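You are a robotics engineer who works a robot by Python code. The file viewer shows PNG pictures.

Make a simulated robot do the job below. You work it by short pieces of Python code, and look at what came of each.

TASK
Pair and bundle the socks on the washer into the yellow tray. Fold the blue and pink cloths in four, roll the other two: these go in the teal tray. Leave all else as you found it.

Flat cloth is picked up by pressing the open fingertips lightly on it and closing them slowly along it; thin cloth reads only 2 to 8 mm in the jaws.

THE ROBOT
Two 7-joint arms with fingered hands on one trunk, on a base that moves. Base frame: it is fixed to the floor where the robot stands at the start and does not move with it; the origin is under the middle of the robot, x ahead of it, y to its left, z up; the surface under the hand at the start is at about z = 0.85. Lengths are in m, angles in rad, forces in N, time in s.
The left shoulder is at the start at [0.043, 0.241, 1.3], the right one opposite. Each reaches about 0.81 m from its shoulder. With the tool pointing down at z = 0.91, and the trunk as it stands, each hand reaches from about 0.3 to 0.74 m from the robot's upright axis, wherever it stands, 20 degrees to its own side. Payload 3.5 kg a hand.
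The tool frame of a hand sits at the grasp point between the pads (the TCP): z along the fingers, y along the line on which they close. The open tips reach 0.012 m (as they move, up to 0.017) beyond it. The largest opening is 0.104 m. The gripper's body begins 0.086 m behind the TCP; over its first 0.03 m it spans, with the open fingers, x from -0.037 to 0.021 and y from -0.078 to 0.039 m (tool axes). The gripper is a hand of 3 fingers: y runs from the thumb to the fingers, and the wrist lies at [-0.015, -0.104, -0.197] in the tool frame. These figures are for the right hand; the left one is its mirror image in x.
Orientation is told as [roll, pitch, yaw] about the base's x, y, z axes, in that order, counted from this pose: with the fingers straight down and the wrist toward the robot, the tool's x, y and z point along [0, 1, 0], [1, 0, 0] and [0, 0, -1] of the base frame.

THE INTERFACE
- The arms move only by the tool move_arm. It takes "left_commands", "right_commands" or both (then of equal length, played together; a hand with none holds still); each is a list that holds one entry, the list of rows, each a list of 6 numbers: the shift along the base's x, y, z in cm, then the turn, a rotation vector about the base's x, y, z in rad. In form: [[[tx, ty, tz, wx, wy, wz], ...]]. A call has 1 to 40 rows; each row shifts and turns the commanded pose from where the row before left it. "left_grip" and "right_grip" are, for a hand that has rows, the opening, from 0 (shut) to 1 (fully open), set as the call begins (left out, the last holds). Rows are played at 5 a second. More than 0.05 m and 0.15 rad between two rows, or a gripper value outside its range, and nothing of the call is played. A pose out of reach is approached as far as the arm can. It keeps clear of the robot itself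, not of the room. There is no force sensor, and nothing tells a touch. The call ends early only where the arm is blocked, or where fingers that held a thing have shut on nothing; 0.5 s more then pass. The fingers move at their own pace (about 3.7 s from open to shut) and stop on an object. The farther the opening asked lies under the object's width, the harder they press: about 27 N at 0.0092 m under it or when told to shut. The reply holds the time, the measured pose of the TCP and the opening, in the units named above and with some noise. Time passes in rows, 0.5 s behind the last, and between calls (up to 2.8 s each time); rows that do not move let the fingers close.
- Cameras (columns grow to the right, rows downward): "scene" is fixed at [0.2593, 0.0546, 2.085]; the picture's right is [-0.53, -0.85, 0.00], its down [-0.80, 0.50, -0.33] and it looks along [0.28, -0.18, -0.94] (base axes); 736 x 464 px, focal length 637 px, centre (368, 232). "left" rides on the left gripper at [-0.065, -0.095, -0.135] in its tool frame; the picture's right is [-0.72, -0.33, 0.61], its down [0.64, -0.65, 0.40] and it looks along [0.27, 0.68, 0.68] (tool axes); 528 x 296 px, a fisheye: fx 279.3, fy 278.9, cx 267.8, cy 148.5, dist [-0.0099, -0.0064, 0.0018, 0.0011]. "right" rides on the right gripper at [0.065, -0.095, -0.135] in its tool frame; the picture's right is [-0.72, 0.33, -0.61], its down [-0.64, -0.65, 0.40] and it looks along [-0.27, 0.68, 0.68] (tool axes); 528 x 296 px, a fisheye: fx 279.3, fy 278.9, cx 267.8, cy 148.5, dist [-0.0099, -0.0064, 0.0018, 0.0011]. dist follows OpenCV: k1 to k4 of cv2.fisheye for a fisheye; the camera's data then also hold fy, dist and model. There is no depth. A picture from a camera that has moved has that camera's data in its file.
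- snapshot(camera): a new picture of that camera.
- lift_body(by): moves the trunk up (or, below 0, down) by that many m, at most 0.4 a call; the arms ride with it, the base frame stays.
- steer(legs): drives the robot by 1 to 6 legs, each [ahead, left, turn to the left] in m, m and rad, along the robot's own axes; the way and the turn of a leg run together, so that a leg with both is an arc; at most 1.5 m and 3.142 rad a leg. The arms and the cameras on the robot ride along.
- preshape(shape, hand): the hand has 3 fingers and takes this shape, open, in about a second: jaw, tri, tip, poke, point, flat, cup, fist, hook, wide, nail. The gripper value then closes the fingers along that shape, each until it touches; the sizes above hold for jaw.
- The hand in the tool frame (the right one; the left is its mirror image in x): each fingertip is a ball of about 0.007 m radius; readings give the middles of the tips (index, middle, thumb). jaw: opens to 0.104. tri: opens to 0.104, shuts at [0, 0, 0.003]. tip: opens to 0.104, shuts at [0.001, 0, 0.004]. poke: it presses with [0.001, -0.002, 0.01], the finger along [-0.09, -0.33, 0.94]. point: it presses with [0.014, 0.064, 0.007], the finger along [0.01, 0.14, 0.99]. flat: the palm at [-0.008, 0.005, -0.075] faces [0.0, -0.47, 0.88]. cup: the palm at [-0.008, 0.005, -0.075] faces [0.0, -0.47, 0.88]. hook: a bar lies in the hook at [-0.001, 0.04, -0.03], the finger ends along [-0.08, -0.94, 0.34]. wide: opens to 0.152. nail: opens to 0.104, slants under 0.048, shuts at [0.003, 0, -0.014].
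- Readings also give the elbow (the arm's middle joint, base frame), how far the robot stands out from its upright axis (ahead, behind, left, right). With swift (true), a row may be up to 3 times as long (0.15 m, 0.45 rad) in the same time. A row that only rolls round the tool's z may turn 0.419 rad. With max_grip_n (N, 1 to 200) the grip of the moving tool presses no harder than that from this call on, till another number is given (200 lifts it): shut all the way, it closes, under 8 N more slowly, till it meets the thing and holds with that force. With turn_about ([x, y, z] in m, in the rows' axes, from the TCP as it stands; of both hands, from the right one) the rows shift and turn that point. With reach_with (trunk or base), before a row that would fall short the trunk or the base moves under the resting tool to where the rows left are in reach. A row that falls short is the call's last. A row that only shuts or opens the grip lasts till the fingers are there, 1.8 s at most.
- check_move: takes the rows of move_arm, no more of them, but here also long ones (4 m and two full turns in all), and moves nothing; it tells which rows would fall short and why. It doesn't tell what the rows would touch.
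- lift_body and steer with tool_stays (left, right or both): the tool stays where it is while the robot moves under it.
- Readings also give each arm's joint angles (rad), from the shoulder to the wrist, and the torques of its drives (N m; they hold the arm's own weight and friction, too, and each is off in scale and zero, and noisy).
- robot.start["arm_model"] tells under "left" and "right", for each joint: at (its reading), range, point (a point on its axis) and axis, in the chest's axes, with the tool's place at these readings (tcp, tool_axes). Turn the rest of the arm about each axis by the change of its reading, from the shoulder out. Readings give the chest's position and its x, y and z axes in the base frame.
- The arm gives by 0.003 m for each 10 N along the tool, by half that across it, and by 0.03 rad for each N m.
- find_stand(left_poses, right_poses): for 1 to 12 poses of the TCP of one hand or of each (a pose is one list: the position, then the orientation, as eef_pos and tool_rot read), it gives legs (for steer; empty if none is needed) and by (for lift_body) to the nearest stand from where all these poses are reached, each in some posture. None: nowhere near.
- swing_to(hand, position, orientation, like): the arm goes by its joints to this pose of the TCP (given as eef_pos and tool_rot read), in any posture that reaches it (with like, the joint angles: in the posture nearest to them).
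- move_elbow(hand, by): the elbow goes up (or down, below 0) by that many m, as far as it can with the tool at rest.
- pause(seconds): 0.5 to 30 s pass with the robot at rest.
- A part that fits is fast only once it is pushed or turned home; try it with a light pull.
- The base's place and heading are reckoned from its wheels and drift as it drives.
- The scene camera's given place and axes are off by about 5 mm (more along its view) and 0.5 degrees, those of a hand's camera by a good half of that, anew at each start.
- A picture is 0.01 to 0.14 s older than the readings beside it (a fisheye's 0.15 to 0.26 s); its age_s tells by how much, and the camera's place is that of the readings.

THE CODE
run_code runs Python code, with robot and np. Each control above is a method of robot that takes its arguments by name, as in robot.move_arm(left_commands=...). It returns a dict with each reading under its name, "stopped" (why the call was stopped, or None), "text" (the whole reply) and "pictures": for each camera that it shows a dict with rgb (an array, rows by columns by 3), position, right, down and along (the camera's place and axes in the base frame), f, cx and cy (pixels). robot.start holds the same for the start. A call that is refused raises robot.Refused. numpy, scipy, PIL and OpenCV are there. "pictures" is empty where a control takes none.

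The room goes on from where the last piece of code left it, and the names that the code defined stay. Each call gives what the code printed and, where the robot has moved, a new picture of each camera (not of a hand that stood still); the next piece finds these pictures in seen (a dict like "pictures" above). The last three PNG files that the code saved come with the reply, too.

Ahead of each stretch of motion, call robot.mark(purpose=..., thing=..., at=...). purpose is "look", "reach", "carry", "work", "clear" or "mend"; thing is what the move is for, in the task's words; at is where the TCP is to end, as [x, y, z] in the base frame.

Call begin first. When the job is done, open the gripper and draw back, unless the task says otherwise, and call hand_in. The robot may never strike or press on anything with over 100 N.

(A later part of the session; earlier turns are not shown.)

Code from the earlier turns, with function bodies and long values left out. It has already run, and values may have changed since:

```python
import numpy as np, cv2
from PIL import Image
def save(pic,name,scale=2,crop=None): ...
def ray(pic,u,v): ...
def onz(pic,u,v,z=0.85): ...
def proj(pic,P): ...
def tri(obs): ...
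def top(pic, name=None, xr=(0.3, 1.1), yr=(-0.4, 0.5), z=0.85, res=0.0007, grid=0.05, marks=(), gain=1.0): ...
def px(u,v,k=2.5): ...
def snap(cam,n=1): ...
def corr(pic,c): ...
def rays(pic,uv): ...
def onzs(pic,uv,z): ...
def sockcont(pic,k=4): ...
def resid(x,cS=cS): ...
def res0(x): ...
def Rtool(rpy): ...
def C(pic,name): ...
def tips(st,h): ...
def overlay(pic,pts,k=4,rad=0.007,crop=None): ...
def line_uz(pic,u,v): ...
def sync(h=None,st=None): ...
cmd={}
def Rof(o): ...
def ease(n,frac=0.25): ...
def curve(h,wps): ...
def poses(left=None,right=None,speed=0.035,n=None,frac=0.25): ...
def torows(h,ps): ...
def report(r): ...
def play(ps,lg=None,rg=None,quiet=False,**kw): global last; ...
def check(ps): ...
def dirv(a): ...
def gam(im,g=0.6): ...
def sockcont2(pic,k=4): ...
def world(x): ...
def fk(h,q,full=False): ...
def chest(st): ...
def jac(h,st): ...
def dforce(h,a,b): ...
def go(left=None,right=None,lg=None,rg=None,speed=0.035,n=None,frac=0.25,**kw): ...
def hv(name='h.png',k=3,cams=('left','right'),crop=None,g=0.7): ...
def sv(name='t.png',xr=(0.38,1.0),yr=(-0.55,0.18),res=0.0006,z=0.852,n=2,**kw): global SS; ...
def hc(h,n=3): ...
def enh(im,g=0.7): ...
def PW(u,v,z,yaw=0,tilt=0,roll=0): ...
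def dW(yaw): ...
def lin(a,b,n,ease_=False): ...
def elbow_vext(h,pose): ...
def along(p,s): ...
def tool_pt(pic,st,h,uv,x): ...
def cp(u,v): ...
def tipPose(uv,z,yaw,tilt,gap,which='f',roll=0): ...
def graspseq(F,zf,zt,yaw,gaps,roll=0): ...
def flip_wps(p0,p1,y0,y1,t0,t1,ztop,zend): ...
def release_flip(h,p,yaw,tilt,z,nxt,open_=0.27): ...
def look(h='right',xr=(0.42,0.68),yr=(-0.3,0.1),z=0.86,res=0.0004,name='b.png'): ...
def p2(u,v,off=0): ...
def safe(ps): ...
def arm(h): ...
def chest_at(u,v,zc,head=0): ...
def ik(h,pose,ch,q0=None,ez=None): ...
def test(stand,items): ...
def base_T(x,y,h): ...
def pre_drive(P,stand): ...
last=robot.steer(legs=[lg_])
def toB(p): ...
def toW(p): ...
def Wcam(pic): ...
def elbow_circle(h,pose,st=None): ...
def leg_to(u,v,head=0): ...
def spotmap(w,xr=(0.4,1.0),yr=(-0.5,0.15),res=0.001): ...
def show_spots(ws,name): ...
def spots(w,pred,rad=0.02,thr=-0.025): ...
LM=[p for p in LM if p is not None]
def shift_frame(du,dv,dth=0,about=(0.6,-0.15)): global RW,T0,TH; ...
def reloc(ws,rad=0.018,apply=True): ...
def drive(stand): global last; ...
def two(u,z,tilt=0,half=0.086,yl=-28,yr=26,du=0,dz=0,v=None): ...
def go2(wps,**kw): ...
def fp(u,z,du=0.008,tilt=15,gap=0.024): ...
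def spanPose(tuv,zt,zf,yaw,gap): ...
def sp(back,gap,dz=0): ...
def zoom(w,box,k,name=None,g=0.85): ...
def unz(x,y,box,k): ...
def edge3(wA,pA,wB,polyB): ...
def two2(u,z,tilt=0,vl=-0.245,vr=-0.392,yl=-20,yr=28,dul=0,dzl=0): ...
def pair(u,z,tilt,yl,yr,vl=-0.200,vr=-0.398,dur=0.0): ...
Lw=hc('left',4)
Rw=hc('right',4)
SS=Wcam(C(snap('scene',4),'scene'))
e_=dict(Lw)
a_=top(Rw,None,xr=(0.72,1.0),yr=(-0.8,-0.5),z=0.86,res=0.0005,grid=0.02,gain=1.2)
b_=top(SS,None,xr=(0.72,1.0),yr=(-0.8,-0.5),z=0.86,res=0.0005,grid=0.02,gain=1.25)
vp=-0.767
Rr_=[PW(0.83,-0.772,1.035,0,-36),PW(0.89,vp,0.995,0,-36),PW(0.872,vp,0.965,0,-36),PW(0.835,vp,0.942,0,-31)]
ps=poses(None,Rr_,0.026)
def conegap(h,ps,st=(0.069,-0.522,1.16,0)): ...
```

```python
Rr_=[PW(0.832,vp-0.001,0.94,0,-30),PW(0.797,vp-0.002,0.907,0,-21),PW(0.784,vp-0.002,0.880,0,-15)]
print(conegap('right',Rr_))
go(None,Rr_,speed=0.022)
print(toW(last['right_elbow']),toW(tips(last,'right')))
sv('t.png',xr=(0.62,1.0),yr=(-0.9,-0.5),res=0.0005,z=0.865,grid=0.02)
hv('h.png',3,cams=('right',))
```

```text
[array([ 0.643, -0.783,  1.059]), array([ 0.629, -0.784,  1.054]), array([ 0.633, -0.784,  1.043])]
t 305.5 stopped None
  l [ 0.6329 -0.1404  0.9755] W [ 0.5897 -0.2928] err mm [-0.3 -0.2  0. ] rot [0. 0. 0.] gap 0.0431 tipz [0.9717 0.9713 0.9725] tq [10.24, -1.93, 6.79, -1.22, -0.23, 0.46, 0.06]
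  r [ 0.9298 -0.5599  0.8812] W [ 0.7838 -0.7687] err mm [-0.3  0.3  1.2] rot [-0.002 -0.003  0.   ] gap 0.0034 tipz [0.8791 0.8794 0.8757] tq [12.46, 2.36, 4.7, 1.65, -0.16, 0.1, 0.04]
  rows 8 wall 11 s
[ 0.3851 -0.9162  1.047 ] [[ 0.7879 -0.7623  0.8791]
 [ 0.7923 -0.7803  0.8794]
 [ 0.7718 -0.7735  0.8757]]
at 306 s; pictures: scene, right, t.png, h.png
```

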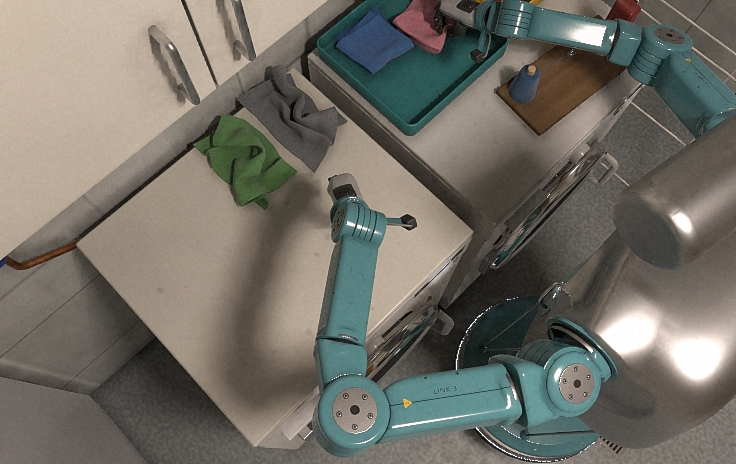

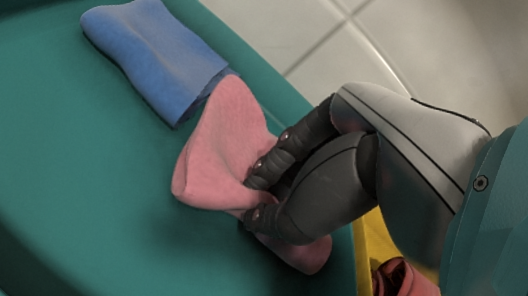

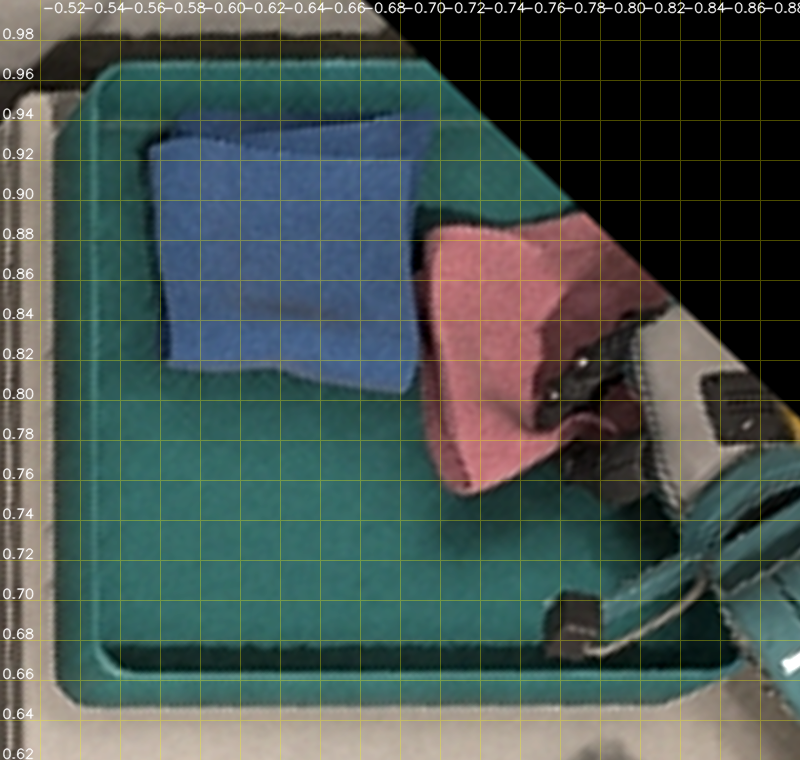

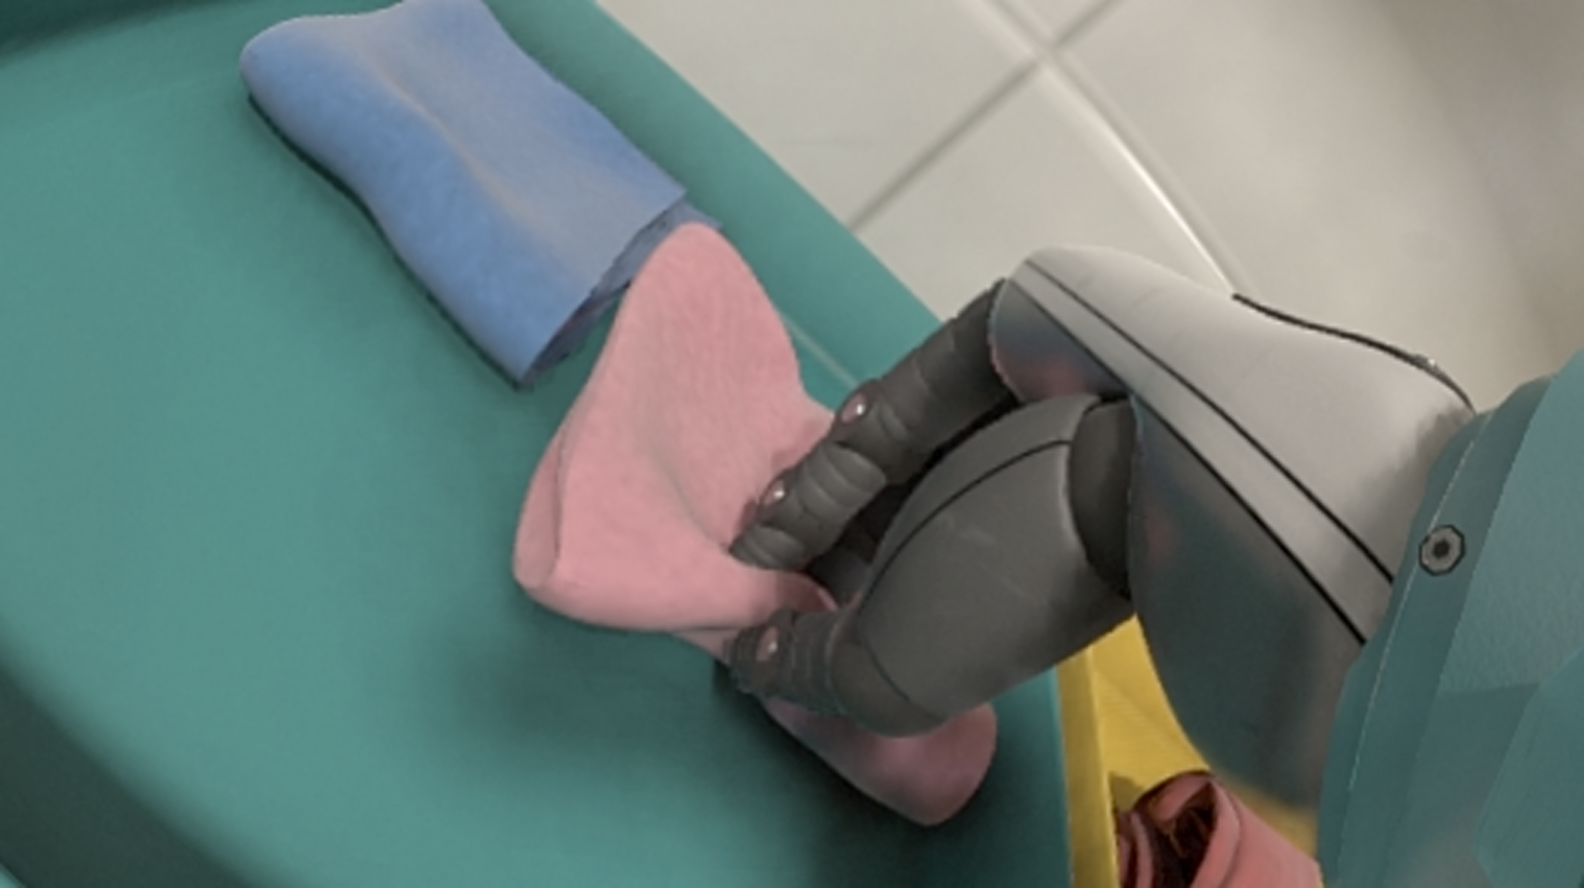

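```python
gs=np.linspace(0.014,0.047,7)
ps=[tipPose((0.792,vp-0.002),np.interp(i,[0,6],[0.879,0.880]),0,np.interp(i,[0,6],[-14,-10]),g_) for i,g_ in enumerate(gs)]
print(conegap('right',ps)[-1])
robot.mark(purpose='clear',thing='pink cloth',at=[float(x) for x in ps[-1][0]])
play(safe({'right':ps}),rg=0.45)
print(toW(last['right_elbow']),toW(tips(last,'right')))
sv('t.png',xr=(0.62,1.0),yr=(-0.9,-0.5),res=0.0005,z=0.865,grid=0.02)
hv('h.png',3,cams=('right',))
```

```text
[ 0.625 -0.784  1.054]
t 307.3 stopped None
  l [ 0.633  -0.1403  0.9755] W [ 0.5898 -0.2927] err mm [-0.2 -0.1  0. ] rot [0. 0. 0.] gap 0.0431 tipz [0.9717 0.9713 0.9725] tq [10.38, -1.7, 6.85, -1.12, -0.28, 0.42, 0.03]
  r [ 0.908  -0.5653  0.8784] W [ 0.7613 -0.769 ] err mm [-0.1  0.   0.2] rot [ 0.    -0.     0.001] gap 0.0475 tipz [0.8801 0.88   0.8709] tq [14.04, 1.55, 5.48, 1.35, -0.2, 0.27, -0.01]
  rows 7 wall 9 s
[ 0.3823 -0.9238  1.051 ] [[ 0.7916 -0.7633  0.8801]
 [ 0.7924 -0.7798  0.88  ]
 [ 0.7314 -0.7695  0.8709]]
at 307 s; pictures: scene, right, t.png, h.png
```

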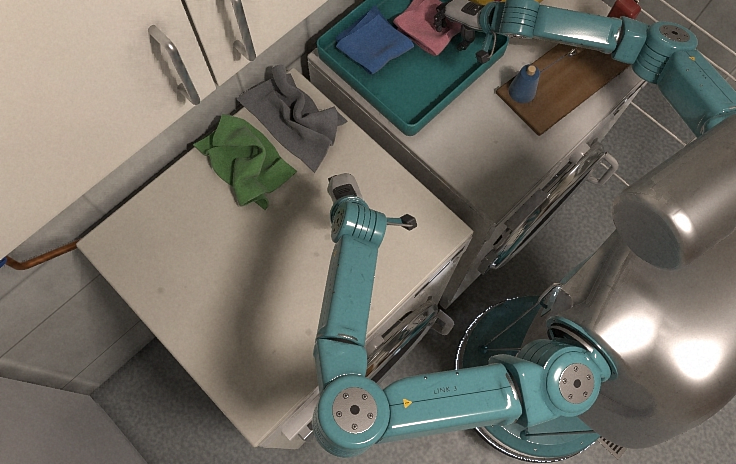

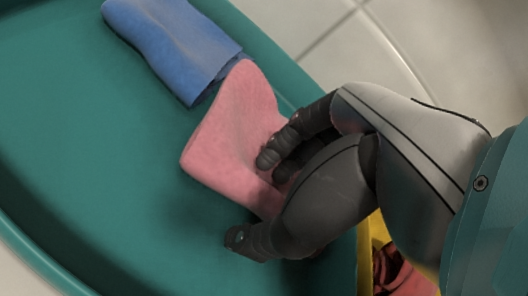

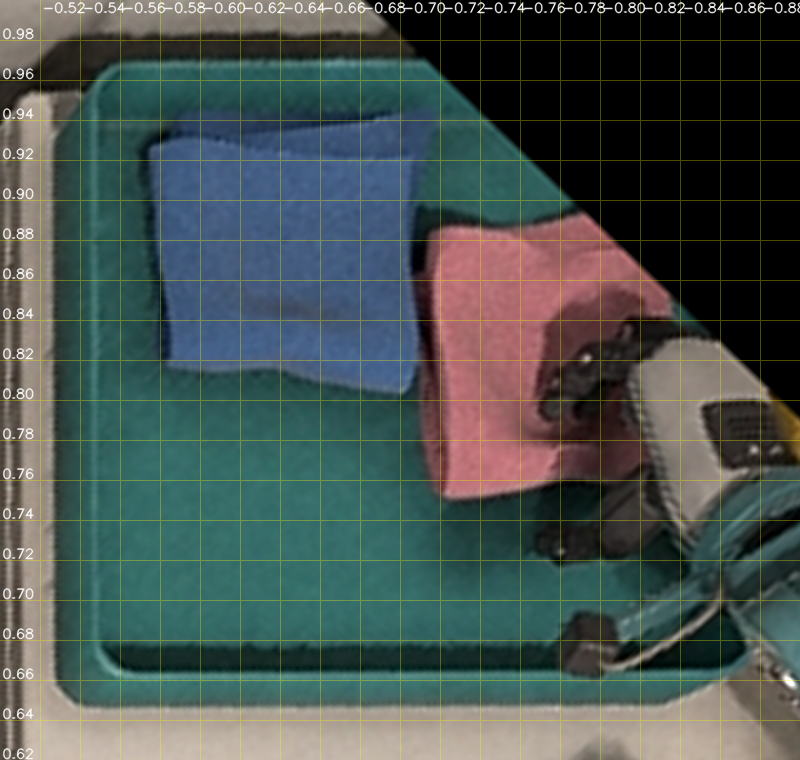

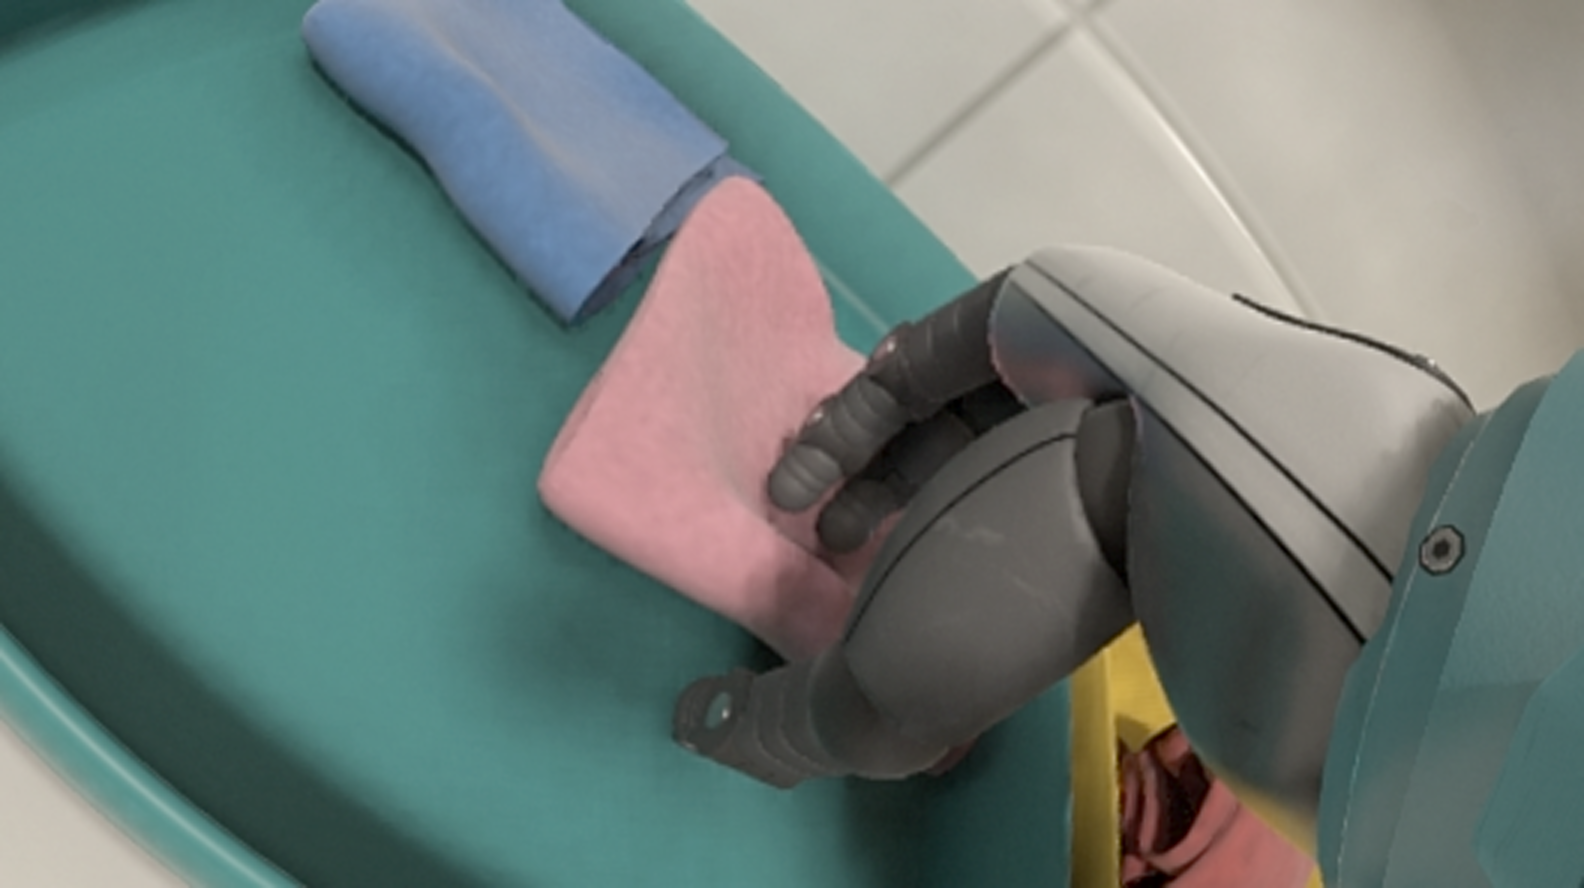

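```python
g_=0.0475
a=tipPose((0.742,vp-0.002),0.8640,0,-14,g_,'t'); c=tipPose((0.803,vp-0.001),0.8640,0,-14,g_,'t')
ps=lin(cmd['right'],a,2)+lin(a,c,7,True)
robot.mark(purpose='carry',thing='pink cloth',at=[float(x) for x in c[0]])
play(safe({'right':ps}))
print(toW(last['right_elbow']),toW(tips(last,'right')))
sv('t.png',xr=(0.62,1.0),yr=(-0.9,-0.5),res=0.0005,z=0.865,grid=0.02)
hv('h.png',3,cams=('right',))
```

```text
t 309.4 stopped None
  l [ 0.633  -0.1403  0.9755] W [ 0.5898 -0.2927] err mm [-0.2 -0.1  0. ] rot [0. 0. 0.] gap 0.0431 tipz [0.9717 0.9713 0.9725] tq [10.37, -1.64, 6.9, -1.38, -0.21, 0.5, 0.02]
  r [ 0.9763 -0.5483  0.8754] W [ 0.8317 -0.7679] err mm [-0.3  0.   0.6] rot [-0.     0.     0.001] gap 0.0472 tipz [0.8792 0.8792 0.8658] tq [15.69, 1.06, 4.46, 1.84, -0.25, 0.59, 0.06]
  rows 9 wall 10 s
[ 0.4156 -0.8648  1.059 ] [[ 0.8618 -0.7623  0.8792]
 [ 0.8626 -0.7788  0.8792]
 [ 0.8023 -0.7684  0.8658]]
at 310 s; pictures: scene, right, t.png, h.png
```

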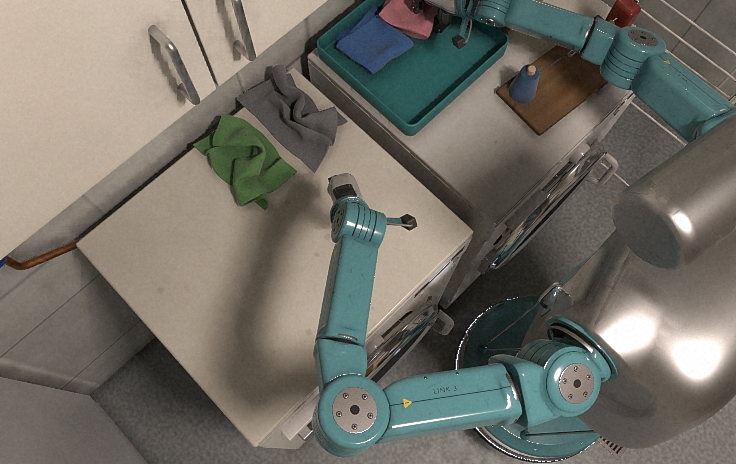

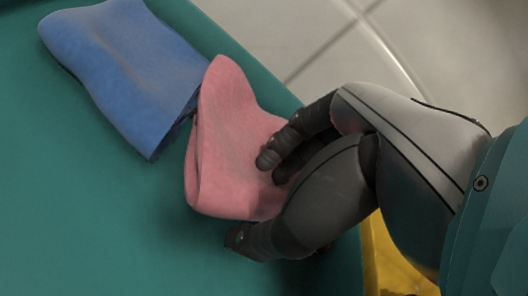

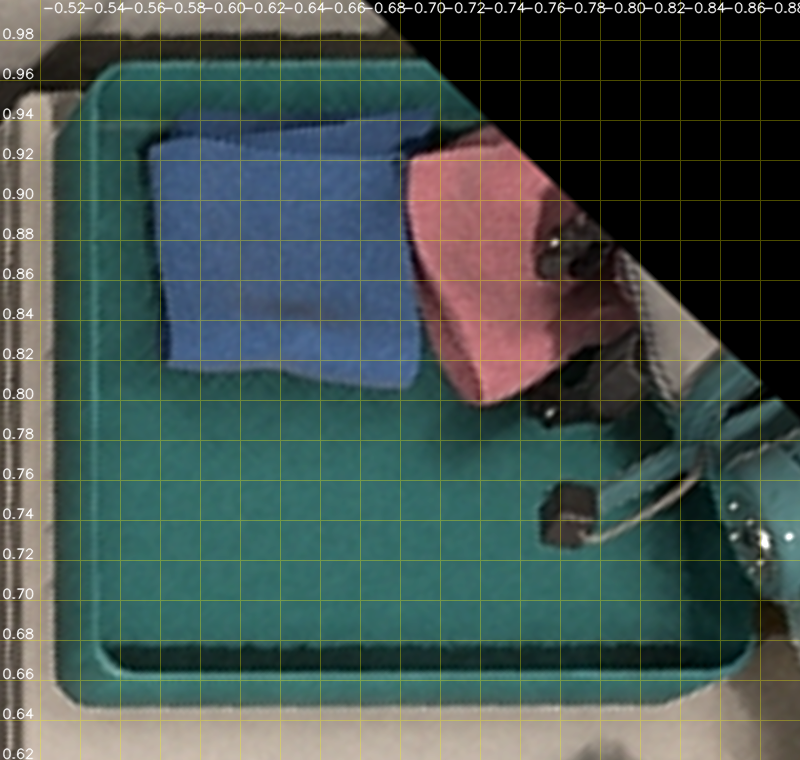

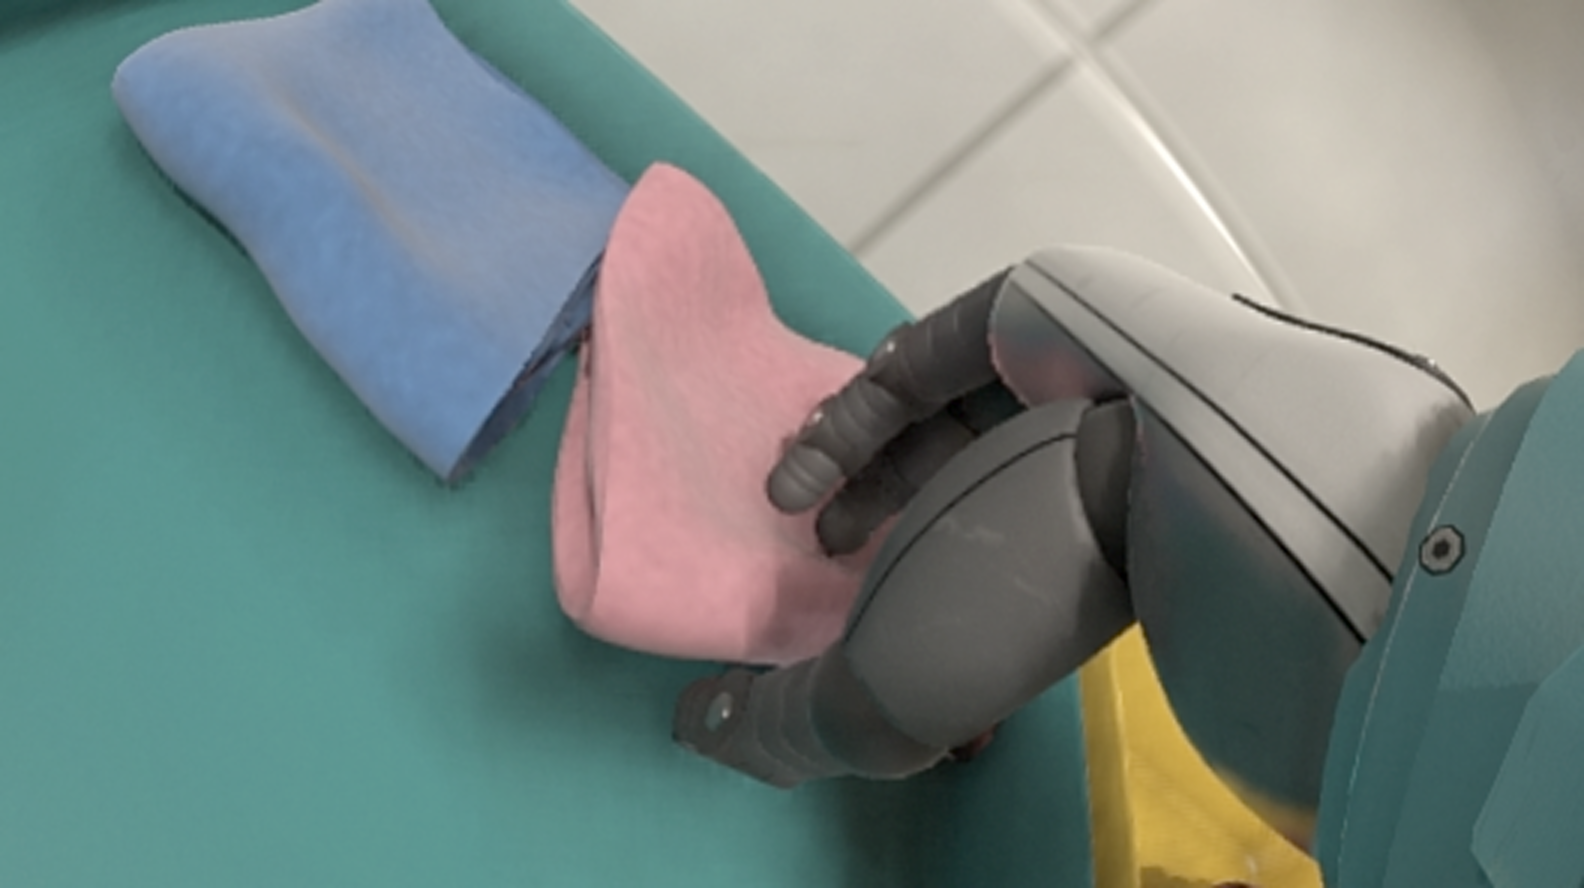

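```python
Rr_=[PW(0.825,-0.77,0.91,-3,-14),PW(0.79,-0.80,0.975,-22,-10)]
robot.mark(purpose='clear',thing='pink cloth',at=[float(x) for x in Rr_[-1][0]])
go(None,Rr_,speed=0.03)
Rw=hc('right',4); top(Rw,'b.png',xr=(0.74,1.0),yr=(-0.88,-0.52),z=0.865,res=0.0004,grid=0.02,gain=1.2)
sv('t.png',xr=(0.62,1.0),yr=(-0.9,-0.5),res=0.0005,z=0.865,grid=0.02)
hv('h.png',3,cams=('right',))
```

```text
t 311.1 stopped None
  l [ 0.633  -0.1403  0.9754] W [ 0.5898 -0.2927] err mm [-0.2 -0.1 -0.1] rot [0. 0. 0.] gap 0.0431 tipz [0.9716 0.9712 0.9724] tq [10.49, -1.82, 6.84, -1.24, -0.25, 0.41, 0.04]
  r [ 0.943  -0.5893  0.9757] W [ 0.79   -0.8003] err mm [ 0.  -0.3  0.7] rot [-0.001 -0.003 -0.002] gap 0.0472 tipz [0.9775 0.9774 0.9681] tq [15.65, 0.47, 4.89, 1.24, -0.53, 0.24, 0.01]
  rows 6 wall 4 s
at 311 s; pictures: scene, right, b.png, t.png, h.png
```

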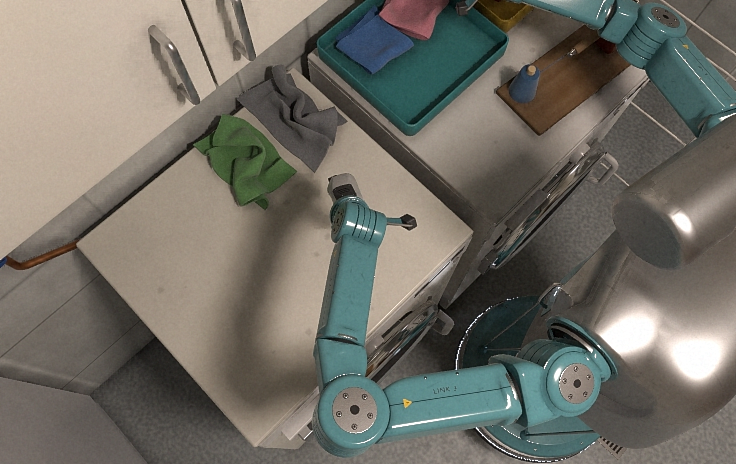

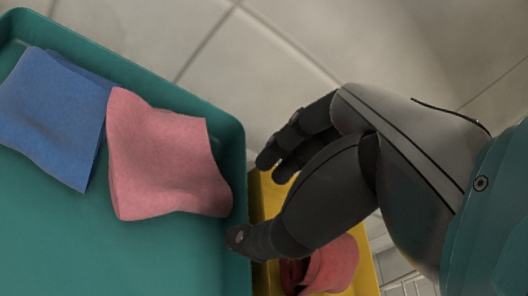

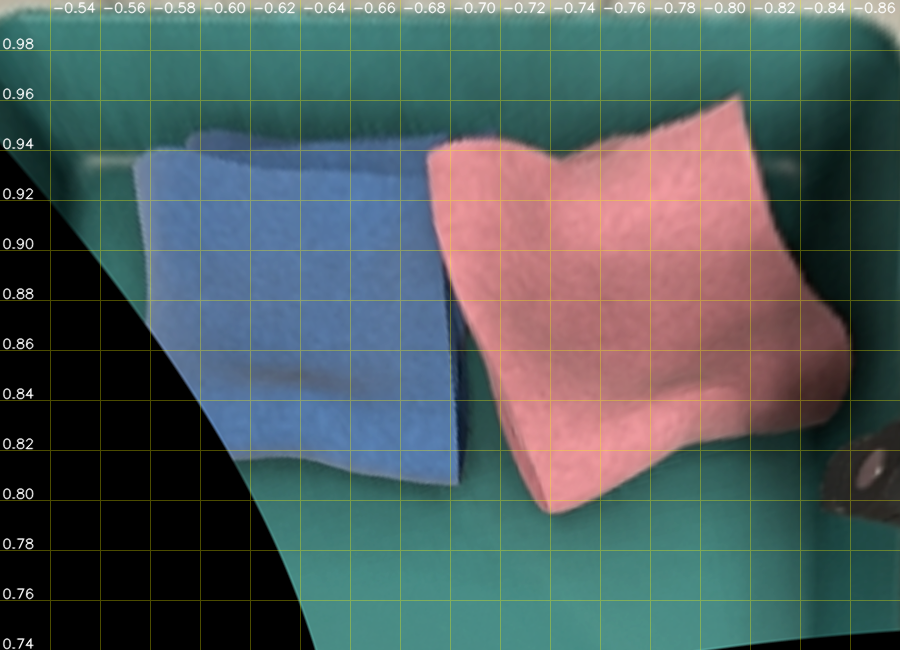

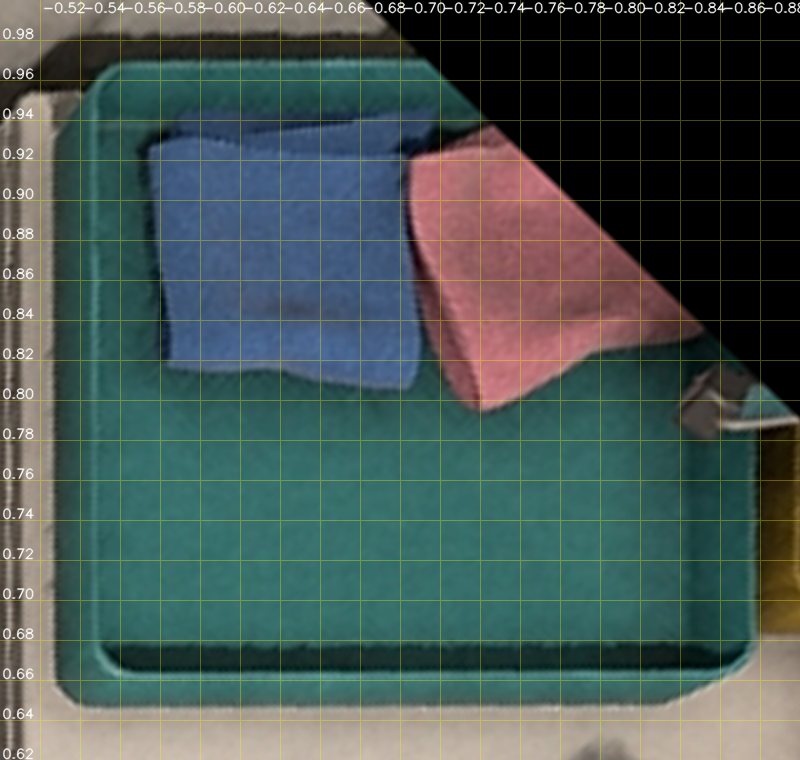

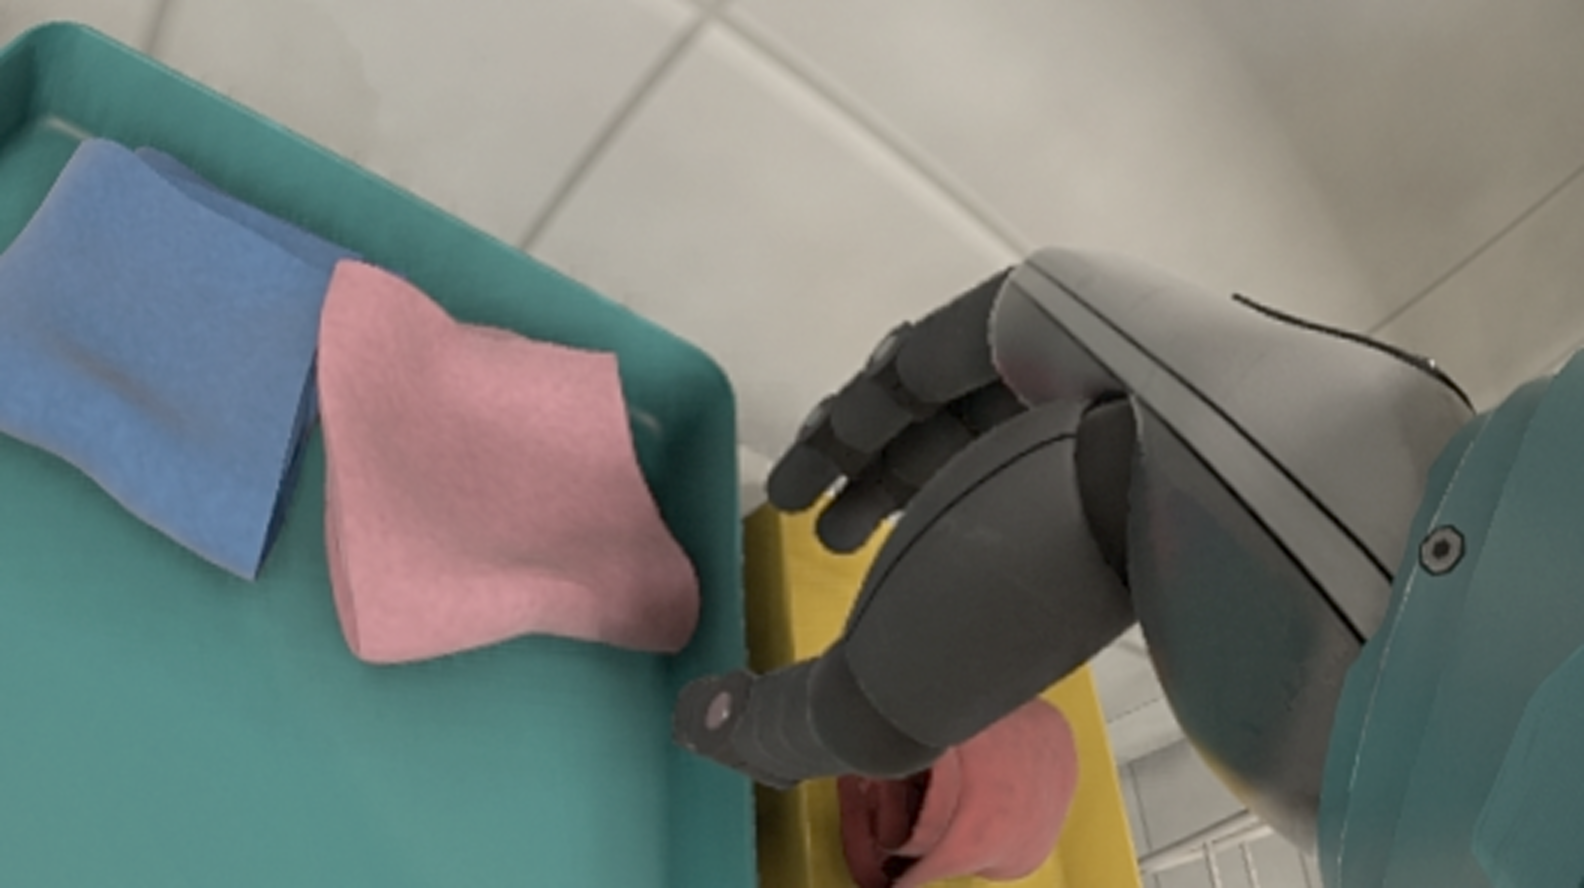

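```python
def tri2(wa,pa,za,wb,pb,zb):
    A_=proj(wa,np.array([[pa[0],pa[1],za]]))[0]; B_=proj(wb,np.array([[pb[0],pb[1],zb]]))[0]
    return tri([(wa,*A_),(wb,*B_)])
print('pink far-left top',tri2(SS,(0.921,-0.686),0.865,Rw,(0.941,-0.691),0.865))
print('pink near-left',tri2(SS,(0.795,-0.721),0.865,Rw,(0.795,-0.741),0.865))
print('blue near-right',tri2(SS,(0.806,-0.686),0.865,Rw,(0.806,-0.703),0.865))
print('blue far-left top',tri2(SS,(0.927,-0.554),0.865,Rw,(0.936,-0.574),0.865))
print('blue far-left bottom',tri2(SS,(0.942,-0.570),0.865,Rw,(0.947,-0.596),0.865))
print(Rw['position'],SS['position'])
bR=(80,60,260,240); zoom(Rw,bR,6,'h.png',g=0.75); bS=(320,0,470,90); zoom(SS,bS,8,'t.png',g=0.75);
```

```text
pink far-left top (array([ 0.9229, -0.6874,  0.8737]), [0.0072, 0.0072])
pink near-left (array([ 0.8172, -0.7514,  0.8131]), [0.0003, 0.0003])
blue near-right (array([ 0.8206, -0.704 ,  0.8329]), [0.0004, 0.0004])
blue far-left top (array([ 0.9426, -0.5653,  0.8497]), [0.007, 0.007])
blue far-left bottom (array([ 0.9615, -0.5851,  0.843 ]), [0.0072, 0.0072])
[ 0.6998 -0.6956  1.091 ] [ 0.2667 -0.0049  2.0845]
at 311 s; pictures: h.png, t.png
```

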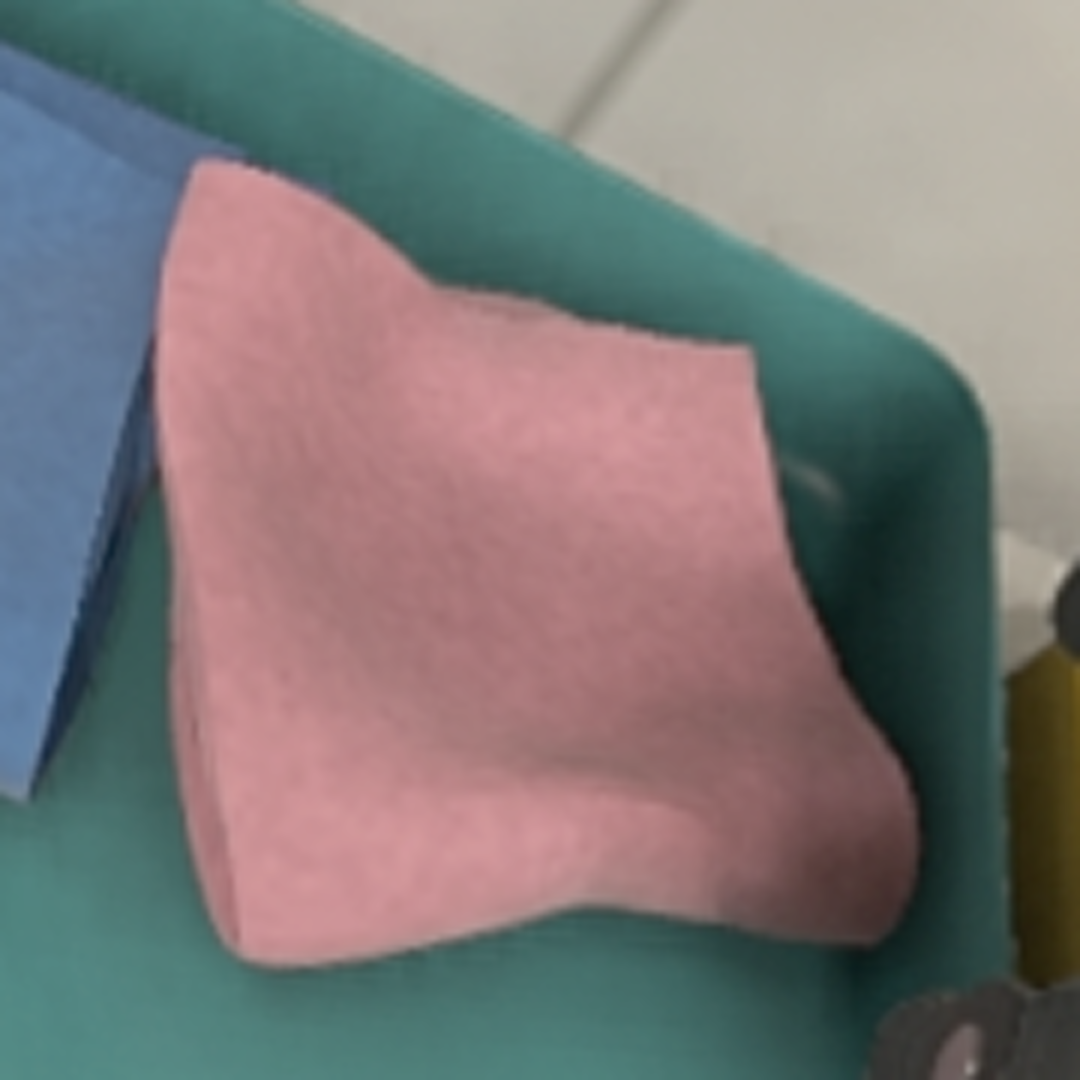

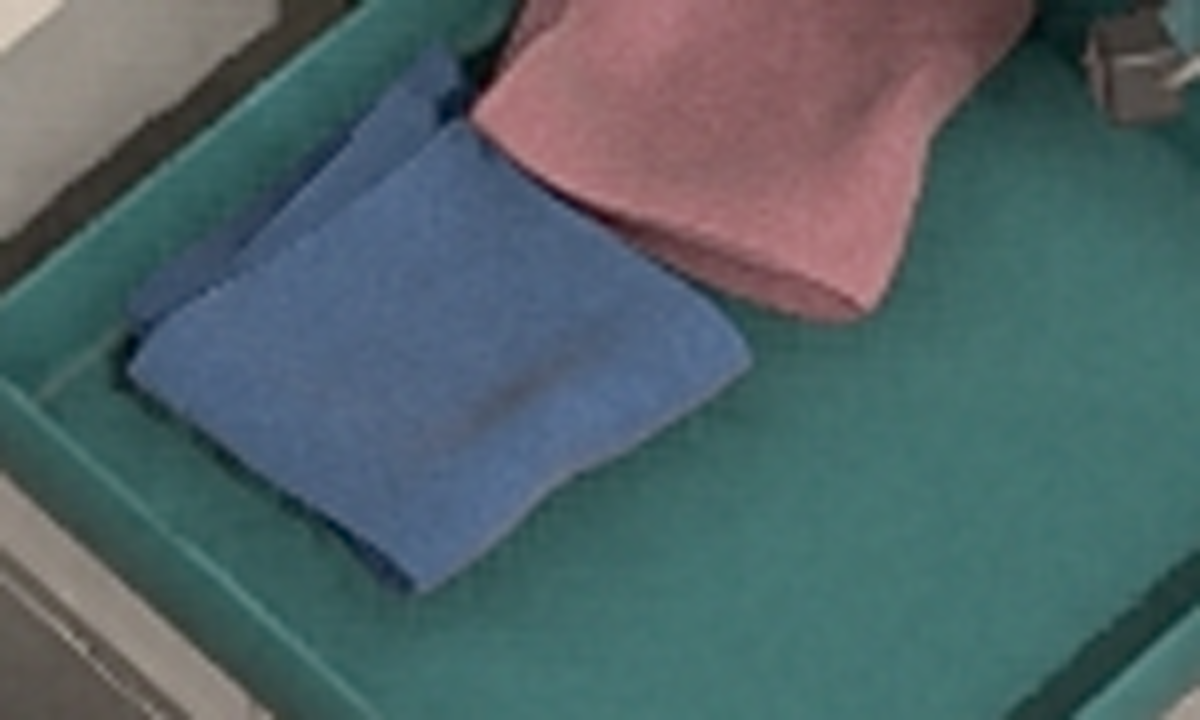

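```python
def px2(x,y,xr1,yr1,res): return (xr1-y*res,yr1-x*res)
S_=lambda x,y: px2(x,y,1.0,-0.5,0.0005); R_=lambda x,y: px2(x,y,1.0,-0.52,0.0004)
for nm,a_,b_ in [('pink far-left top',(411,158),(428,149)),('pink near-left',(483,410),(552,513)),('blue near-right',(413,389),(458,485)),('blue far-left top',(149,146),(135,160)),('blue far-left bottom',(180,114),(190,133))]:
    print(nm,tri2(SS,S_(*a_),0.865,Rw,R_(*b_),0.865))
print([onz(Rw,*unz(752,347,bR,6),z_) for z_ in (0.87,0.88,0.89)])
```

```text
pink far-left top (array([ 0.9074, -0.6908,  0.8937]), [0.002, 0.002])
pink near-left (array([ 0.7942, -0.7405,  0.8667]), [0.0001, 0.0001])
blue near-right (array([ 0.8029, -0.703 ,  0.8712]), [0.0001, 0.0001])
blue far-left top (array([ 0.9289, -0.5753,  0.8677]), [0.0032, 0.0032])
blue far-left bottom (array([ 0.9479, -0.5938,  0.8608]), [0.0026, 0.0026])
[array([ 0.9567, -0.8131,  0.87  ]), array([ 0.9451, -0.8078,  0.88  ]), array([ 0.9335, -0.8025,  0.89  ])]
at 311 s; pictures: none, as the robot has not moved
```

```python
for g_,uu,tl in [(0.104,0.888,-7),(0.104,0.895,-7),(0.104,0.90,-7)]:
    p1=tipPose((uu,-0.708),0.915,0,tl-2,g_); p2=tipPose((uu,-0.708),0.875,0,tl,g_)
    print(g_,uu,check(poses(None,[p1,p2],0.025))[:130].split('\n')[0],conegap('right',[p2]))
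```

```text
0.104 0.888 every row is in reach [array([ 0.702, -0.723,  1.054])]
0.104 0.895 every row is in reach [array([ 0.709, -0.723,  1.054])]
0.104 0.9 every row is in reach [array([ 0.714, -0.723,  1.054])]
at 311 s; pictures: scene
```

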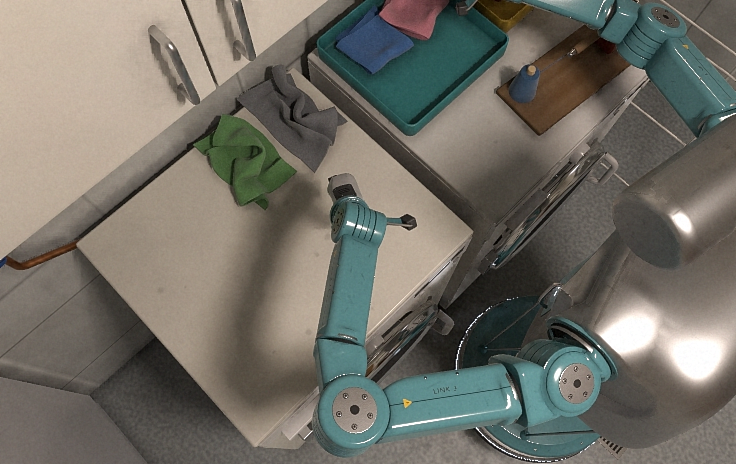

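```python
g_=0.0472
a=tipPose((0.868,-0.806),0.90,-3,-9,g_); b=tipPose((0.868,-0.806),0.8735,0,-7,g_); c=tipPose((0.844,-0.799),0.8735,-10,-7,g_)
robot.mark(purpose='mend',thing='pink cloth',at=[float(x) for x in c[0]])
ps=poses(None,[a,b],0.028)['right']+lin(b,c,4,True)
play(safe({'right':ps}))
print(toW(last['right_elbow']),toW(tips(last,'right')))
sv('t.png',xr=(0.70,1.0),yr=(-0.9,-0.5),res=0.0005,z=0.865,grid=0.02)
hv('h.png',3,cams=('right',))
```

```text
t 313.6 stopped None
  l [ 0.6329 -0.1403  0.9756] W [ 0.5897 -0.2927] err mm [-0.3 -0.1  0.1] rot [0. 0. 0.] gap 0.0431 tipz [0.9718 0.9714 0.9726] tq [10.59, -1.57, 6.8, -1.17, -0.27, 0.46, 0.05]
  r [ 0.9648 -0.5781  0.8748] W [ 0.8137 -0.7943] err mm [ 0.2 -0.6  1.6] rot [ 0.002 -0.009  0.   ] gap 0.0463 tipz [0.8745 0.875  0.8674] tq [13.63, 0.92, 3.82, 0.96, 0.08, -0.09, -0.05]
  rows 10 wall 7 s
[ 0.4171 -0.8713  1.068 ] [[ 0.8452 -0.7951  0.8745]
 [ 0.8425 -0.8105  0.875 ]
 [ 0.7833 -0.7888  0.8674]]
at 314 s; pictures: scene, right, t.png, h.png
```

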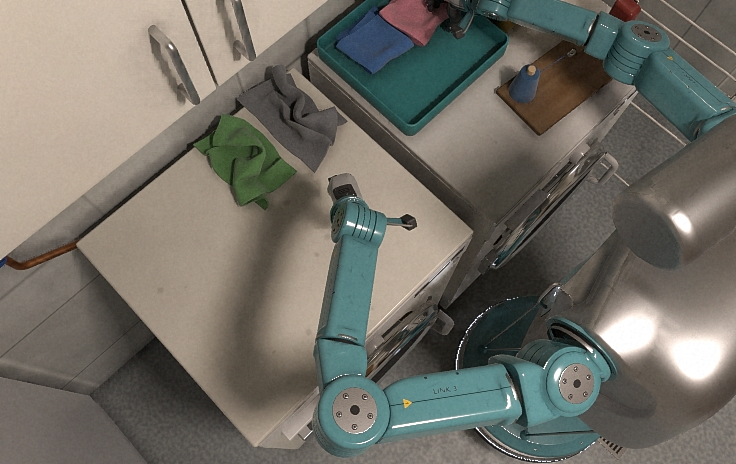

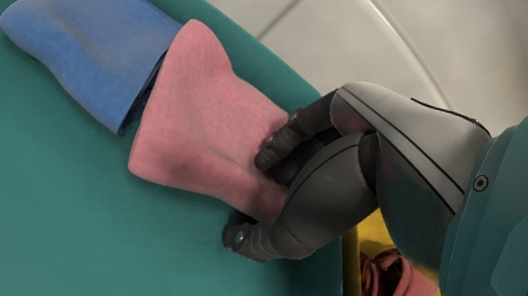

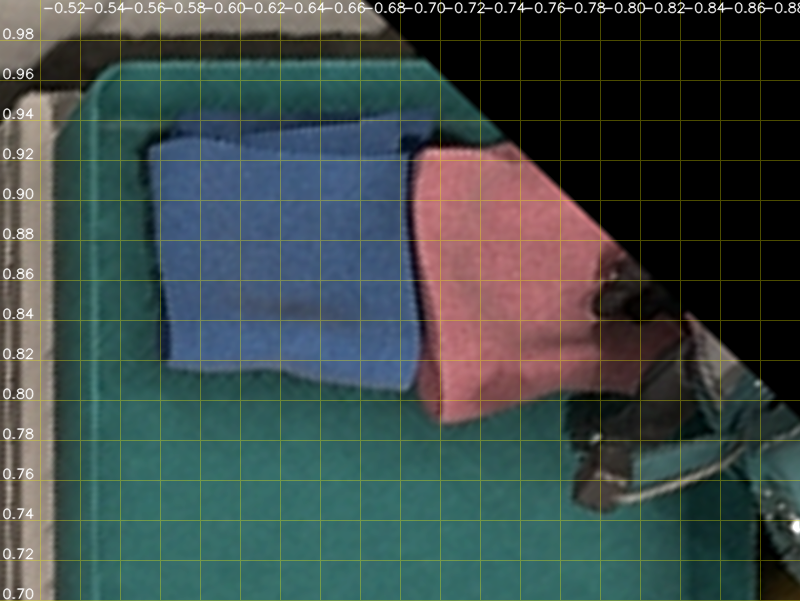

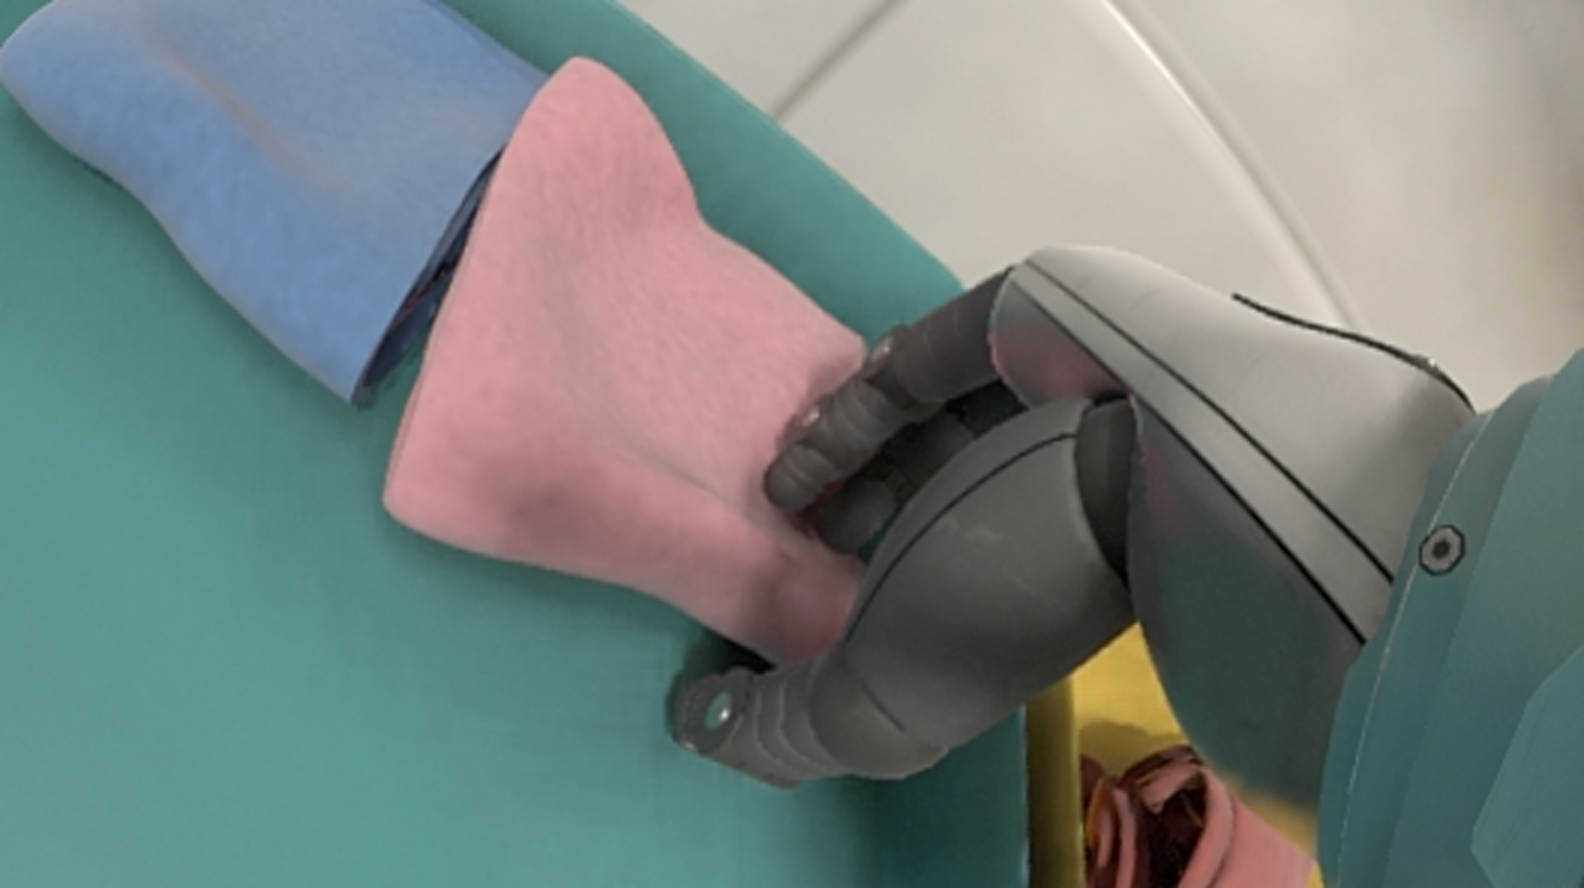

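```python
g_=0.104
u1=tipPose((0.846,-0.798),0.905,-10,-7,0.052); p1=tipPose((0.897,-0.714),0.918,-8,-8,g_); p2=tipPose((0.898,-0.714),0.8755,-8,-6,g_)
robot.mark(purpose='work',thing='pink cloth',at=[float(x) for x in p2[0]])
ps=poses(None,[u1,p1],n=9)['right']; ps+=lin(p1,p2,4,True)
play(safe({'right':ps}),rg=1.0)
print(toW(last['right_elbow']),toW(tips(last,'right')))
sv('t.png',xr=(0.70,1.0),yr=(-0.9,-0.5),res=0.0005,z=0.865,grid=0.02)
hv('h.png',3,cams=('right',))
```

```text
t 316.8 stopped None
  l [ 0.6328 -0.1403  0.9756] W [ 0.5896 -0.2926] err mm [-0.4 -0.1  0.1] rot [0. 0. 0.] gap 0.0431 tipz [0.9718 0.9714 0.9726] tq [10.31, -1.73, 6.76, -1.37, -0.24, 0.49, 0.02]
  r [ 0.9701 -0.4862  0.8738] W [ 0.8397 -0.706 ] err mm [ 0.2 -0.2  1. ] rot [ 0.    -0.003  0.002] gap 0.1007 tipz [0.877  0.8766 0.8667] tq [15.04, 0.16, 2.17, 2.01, -0.18, 0.19, 0.06]
  rows 13 wall 8 s
[ 0.4428 -0.7654  1.089 ] [[ 0.8987 -0.7078  0.877 ]
 [ 0.8974 -0.7252  0.8766]
 [ 0.7806 -0.6979  0.8667]]
at 317 s; pictures: scene, right, t.png, h.png
```

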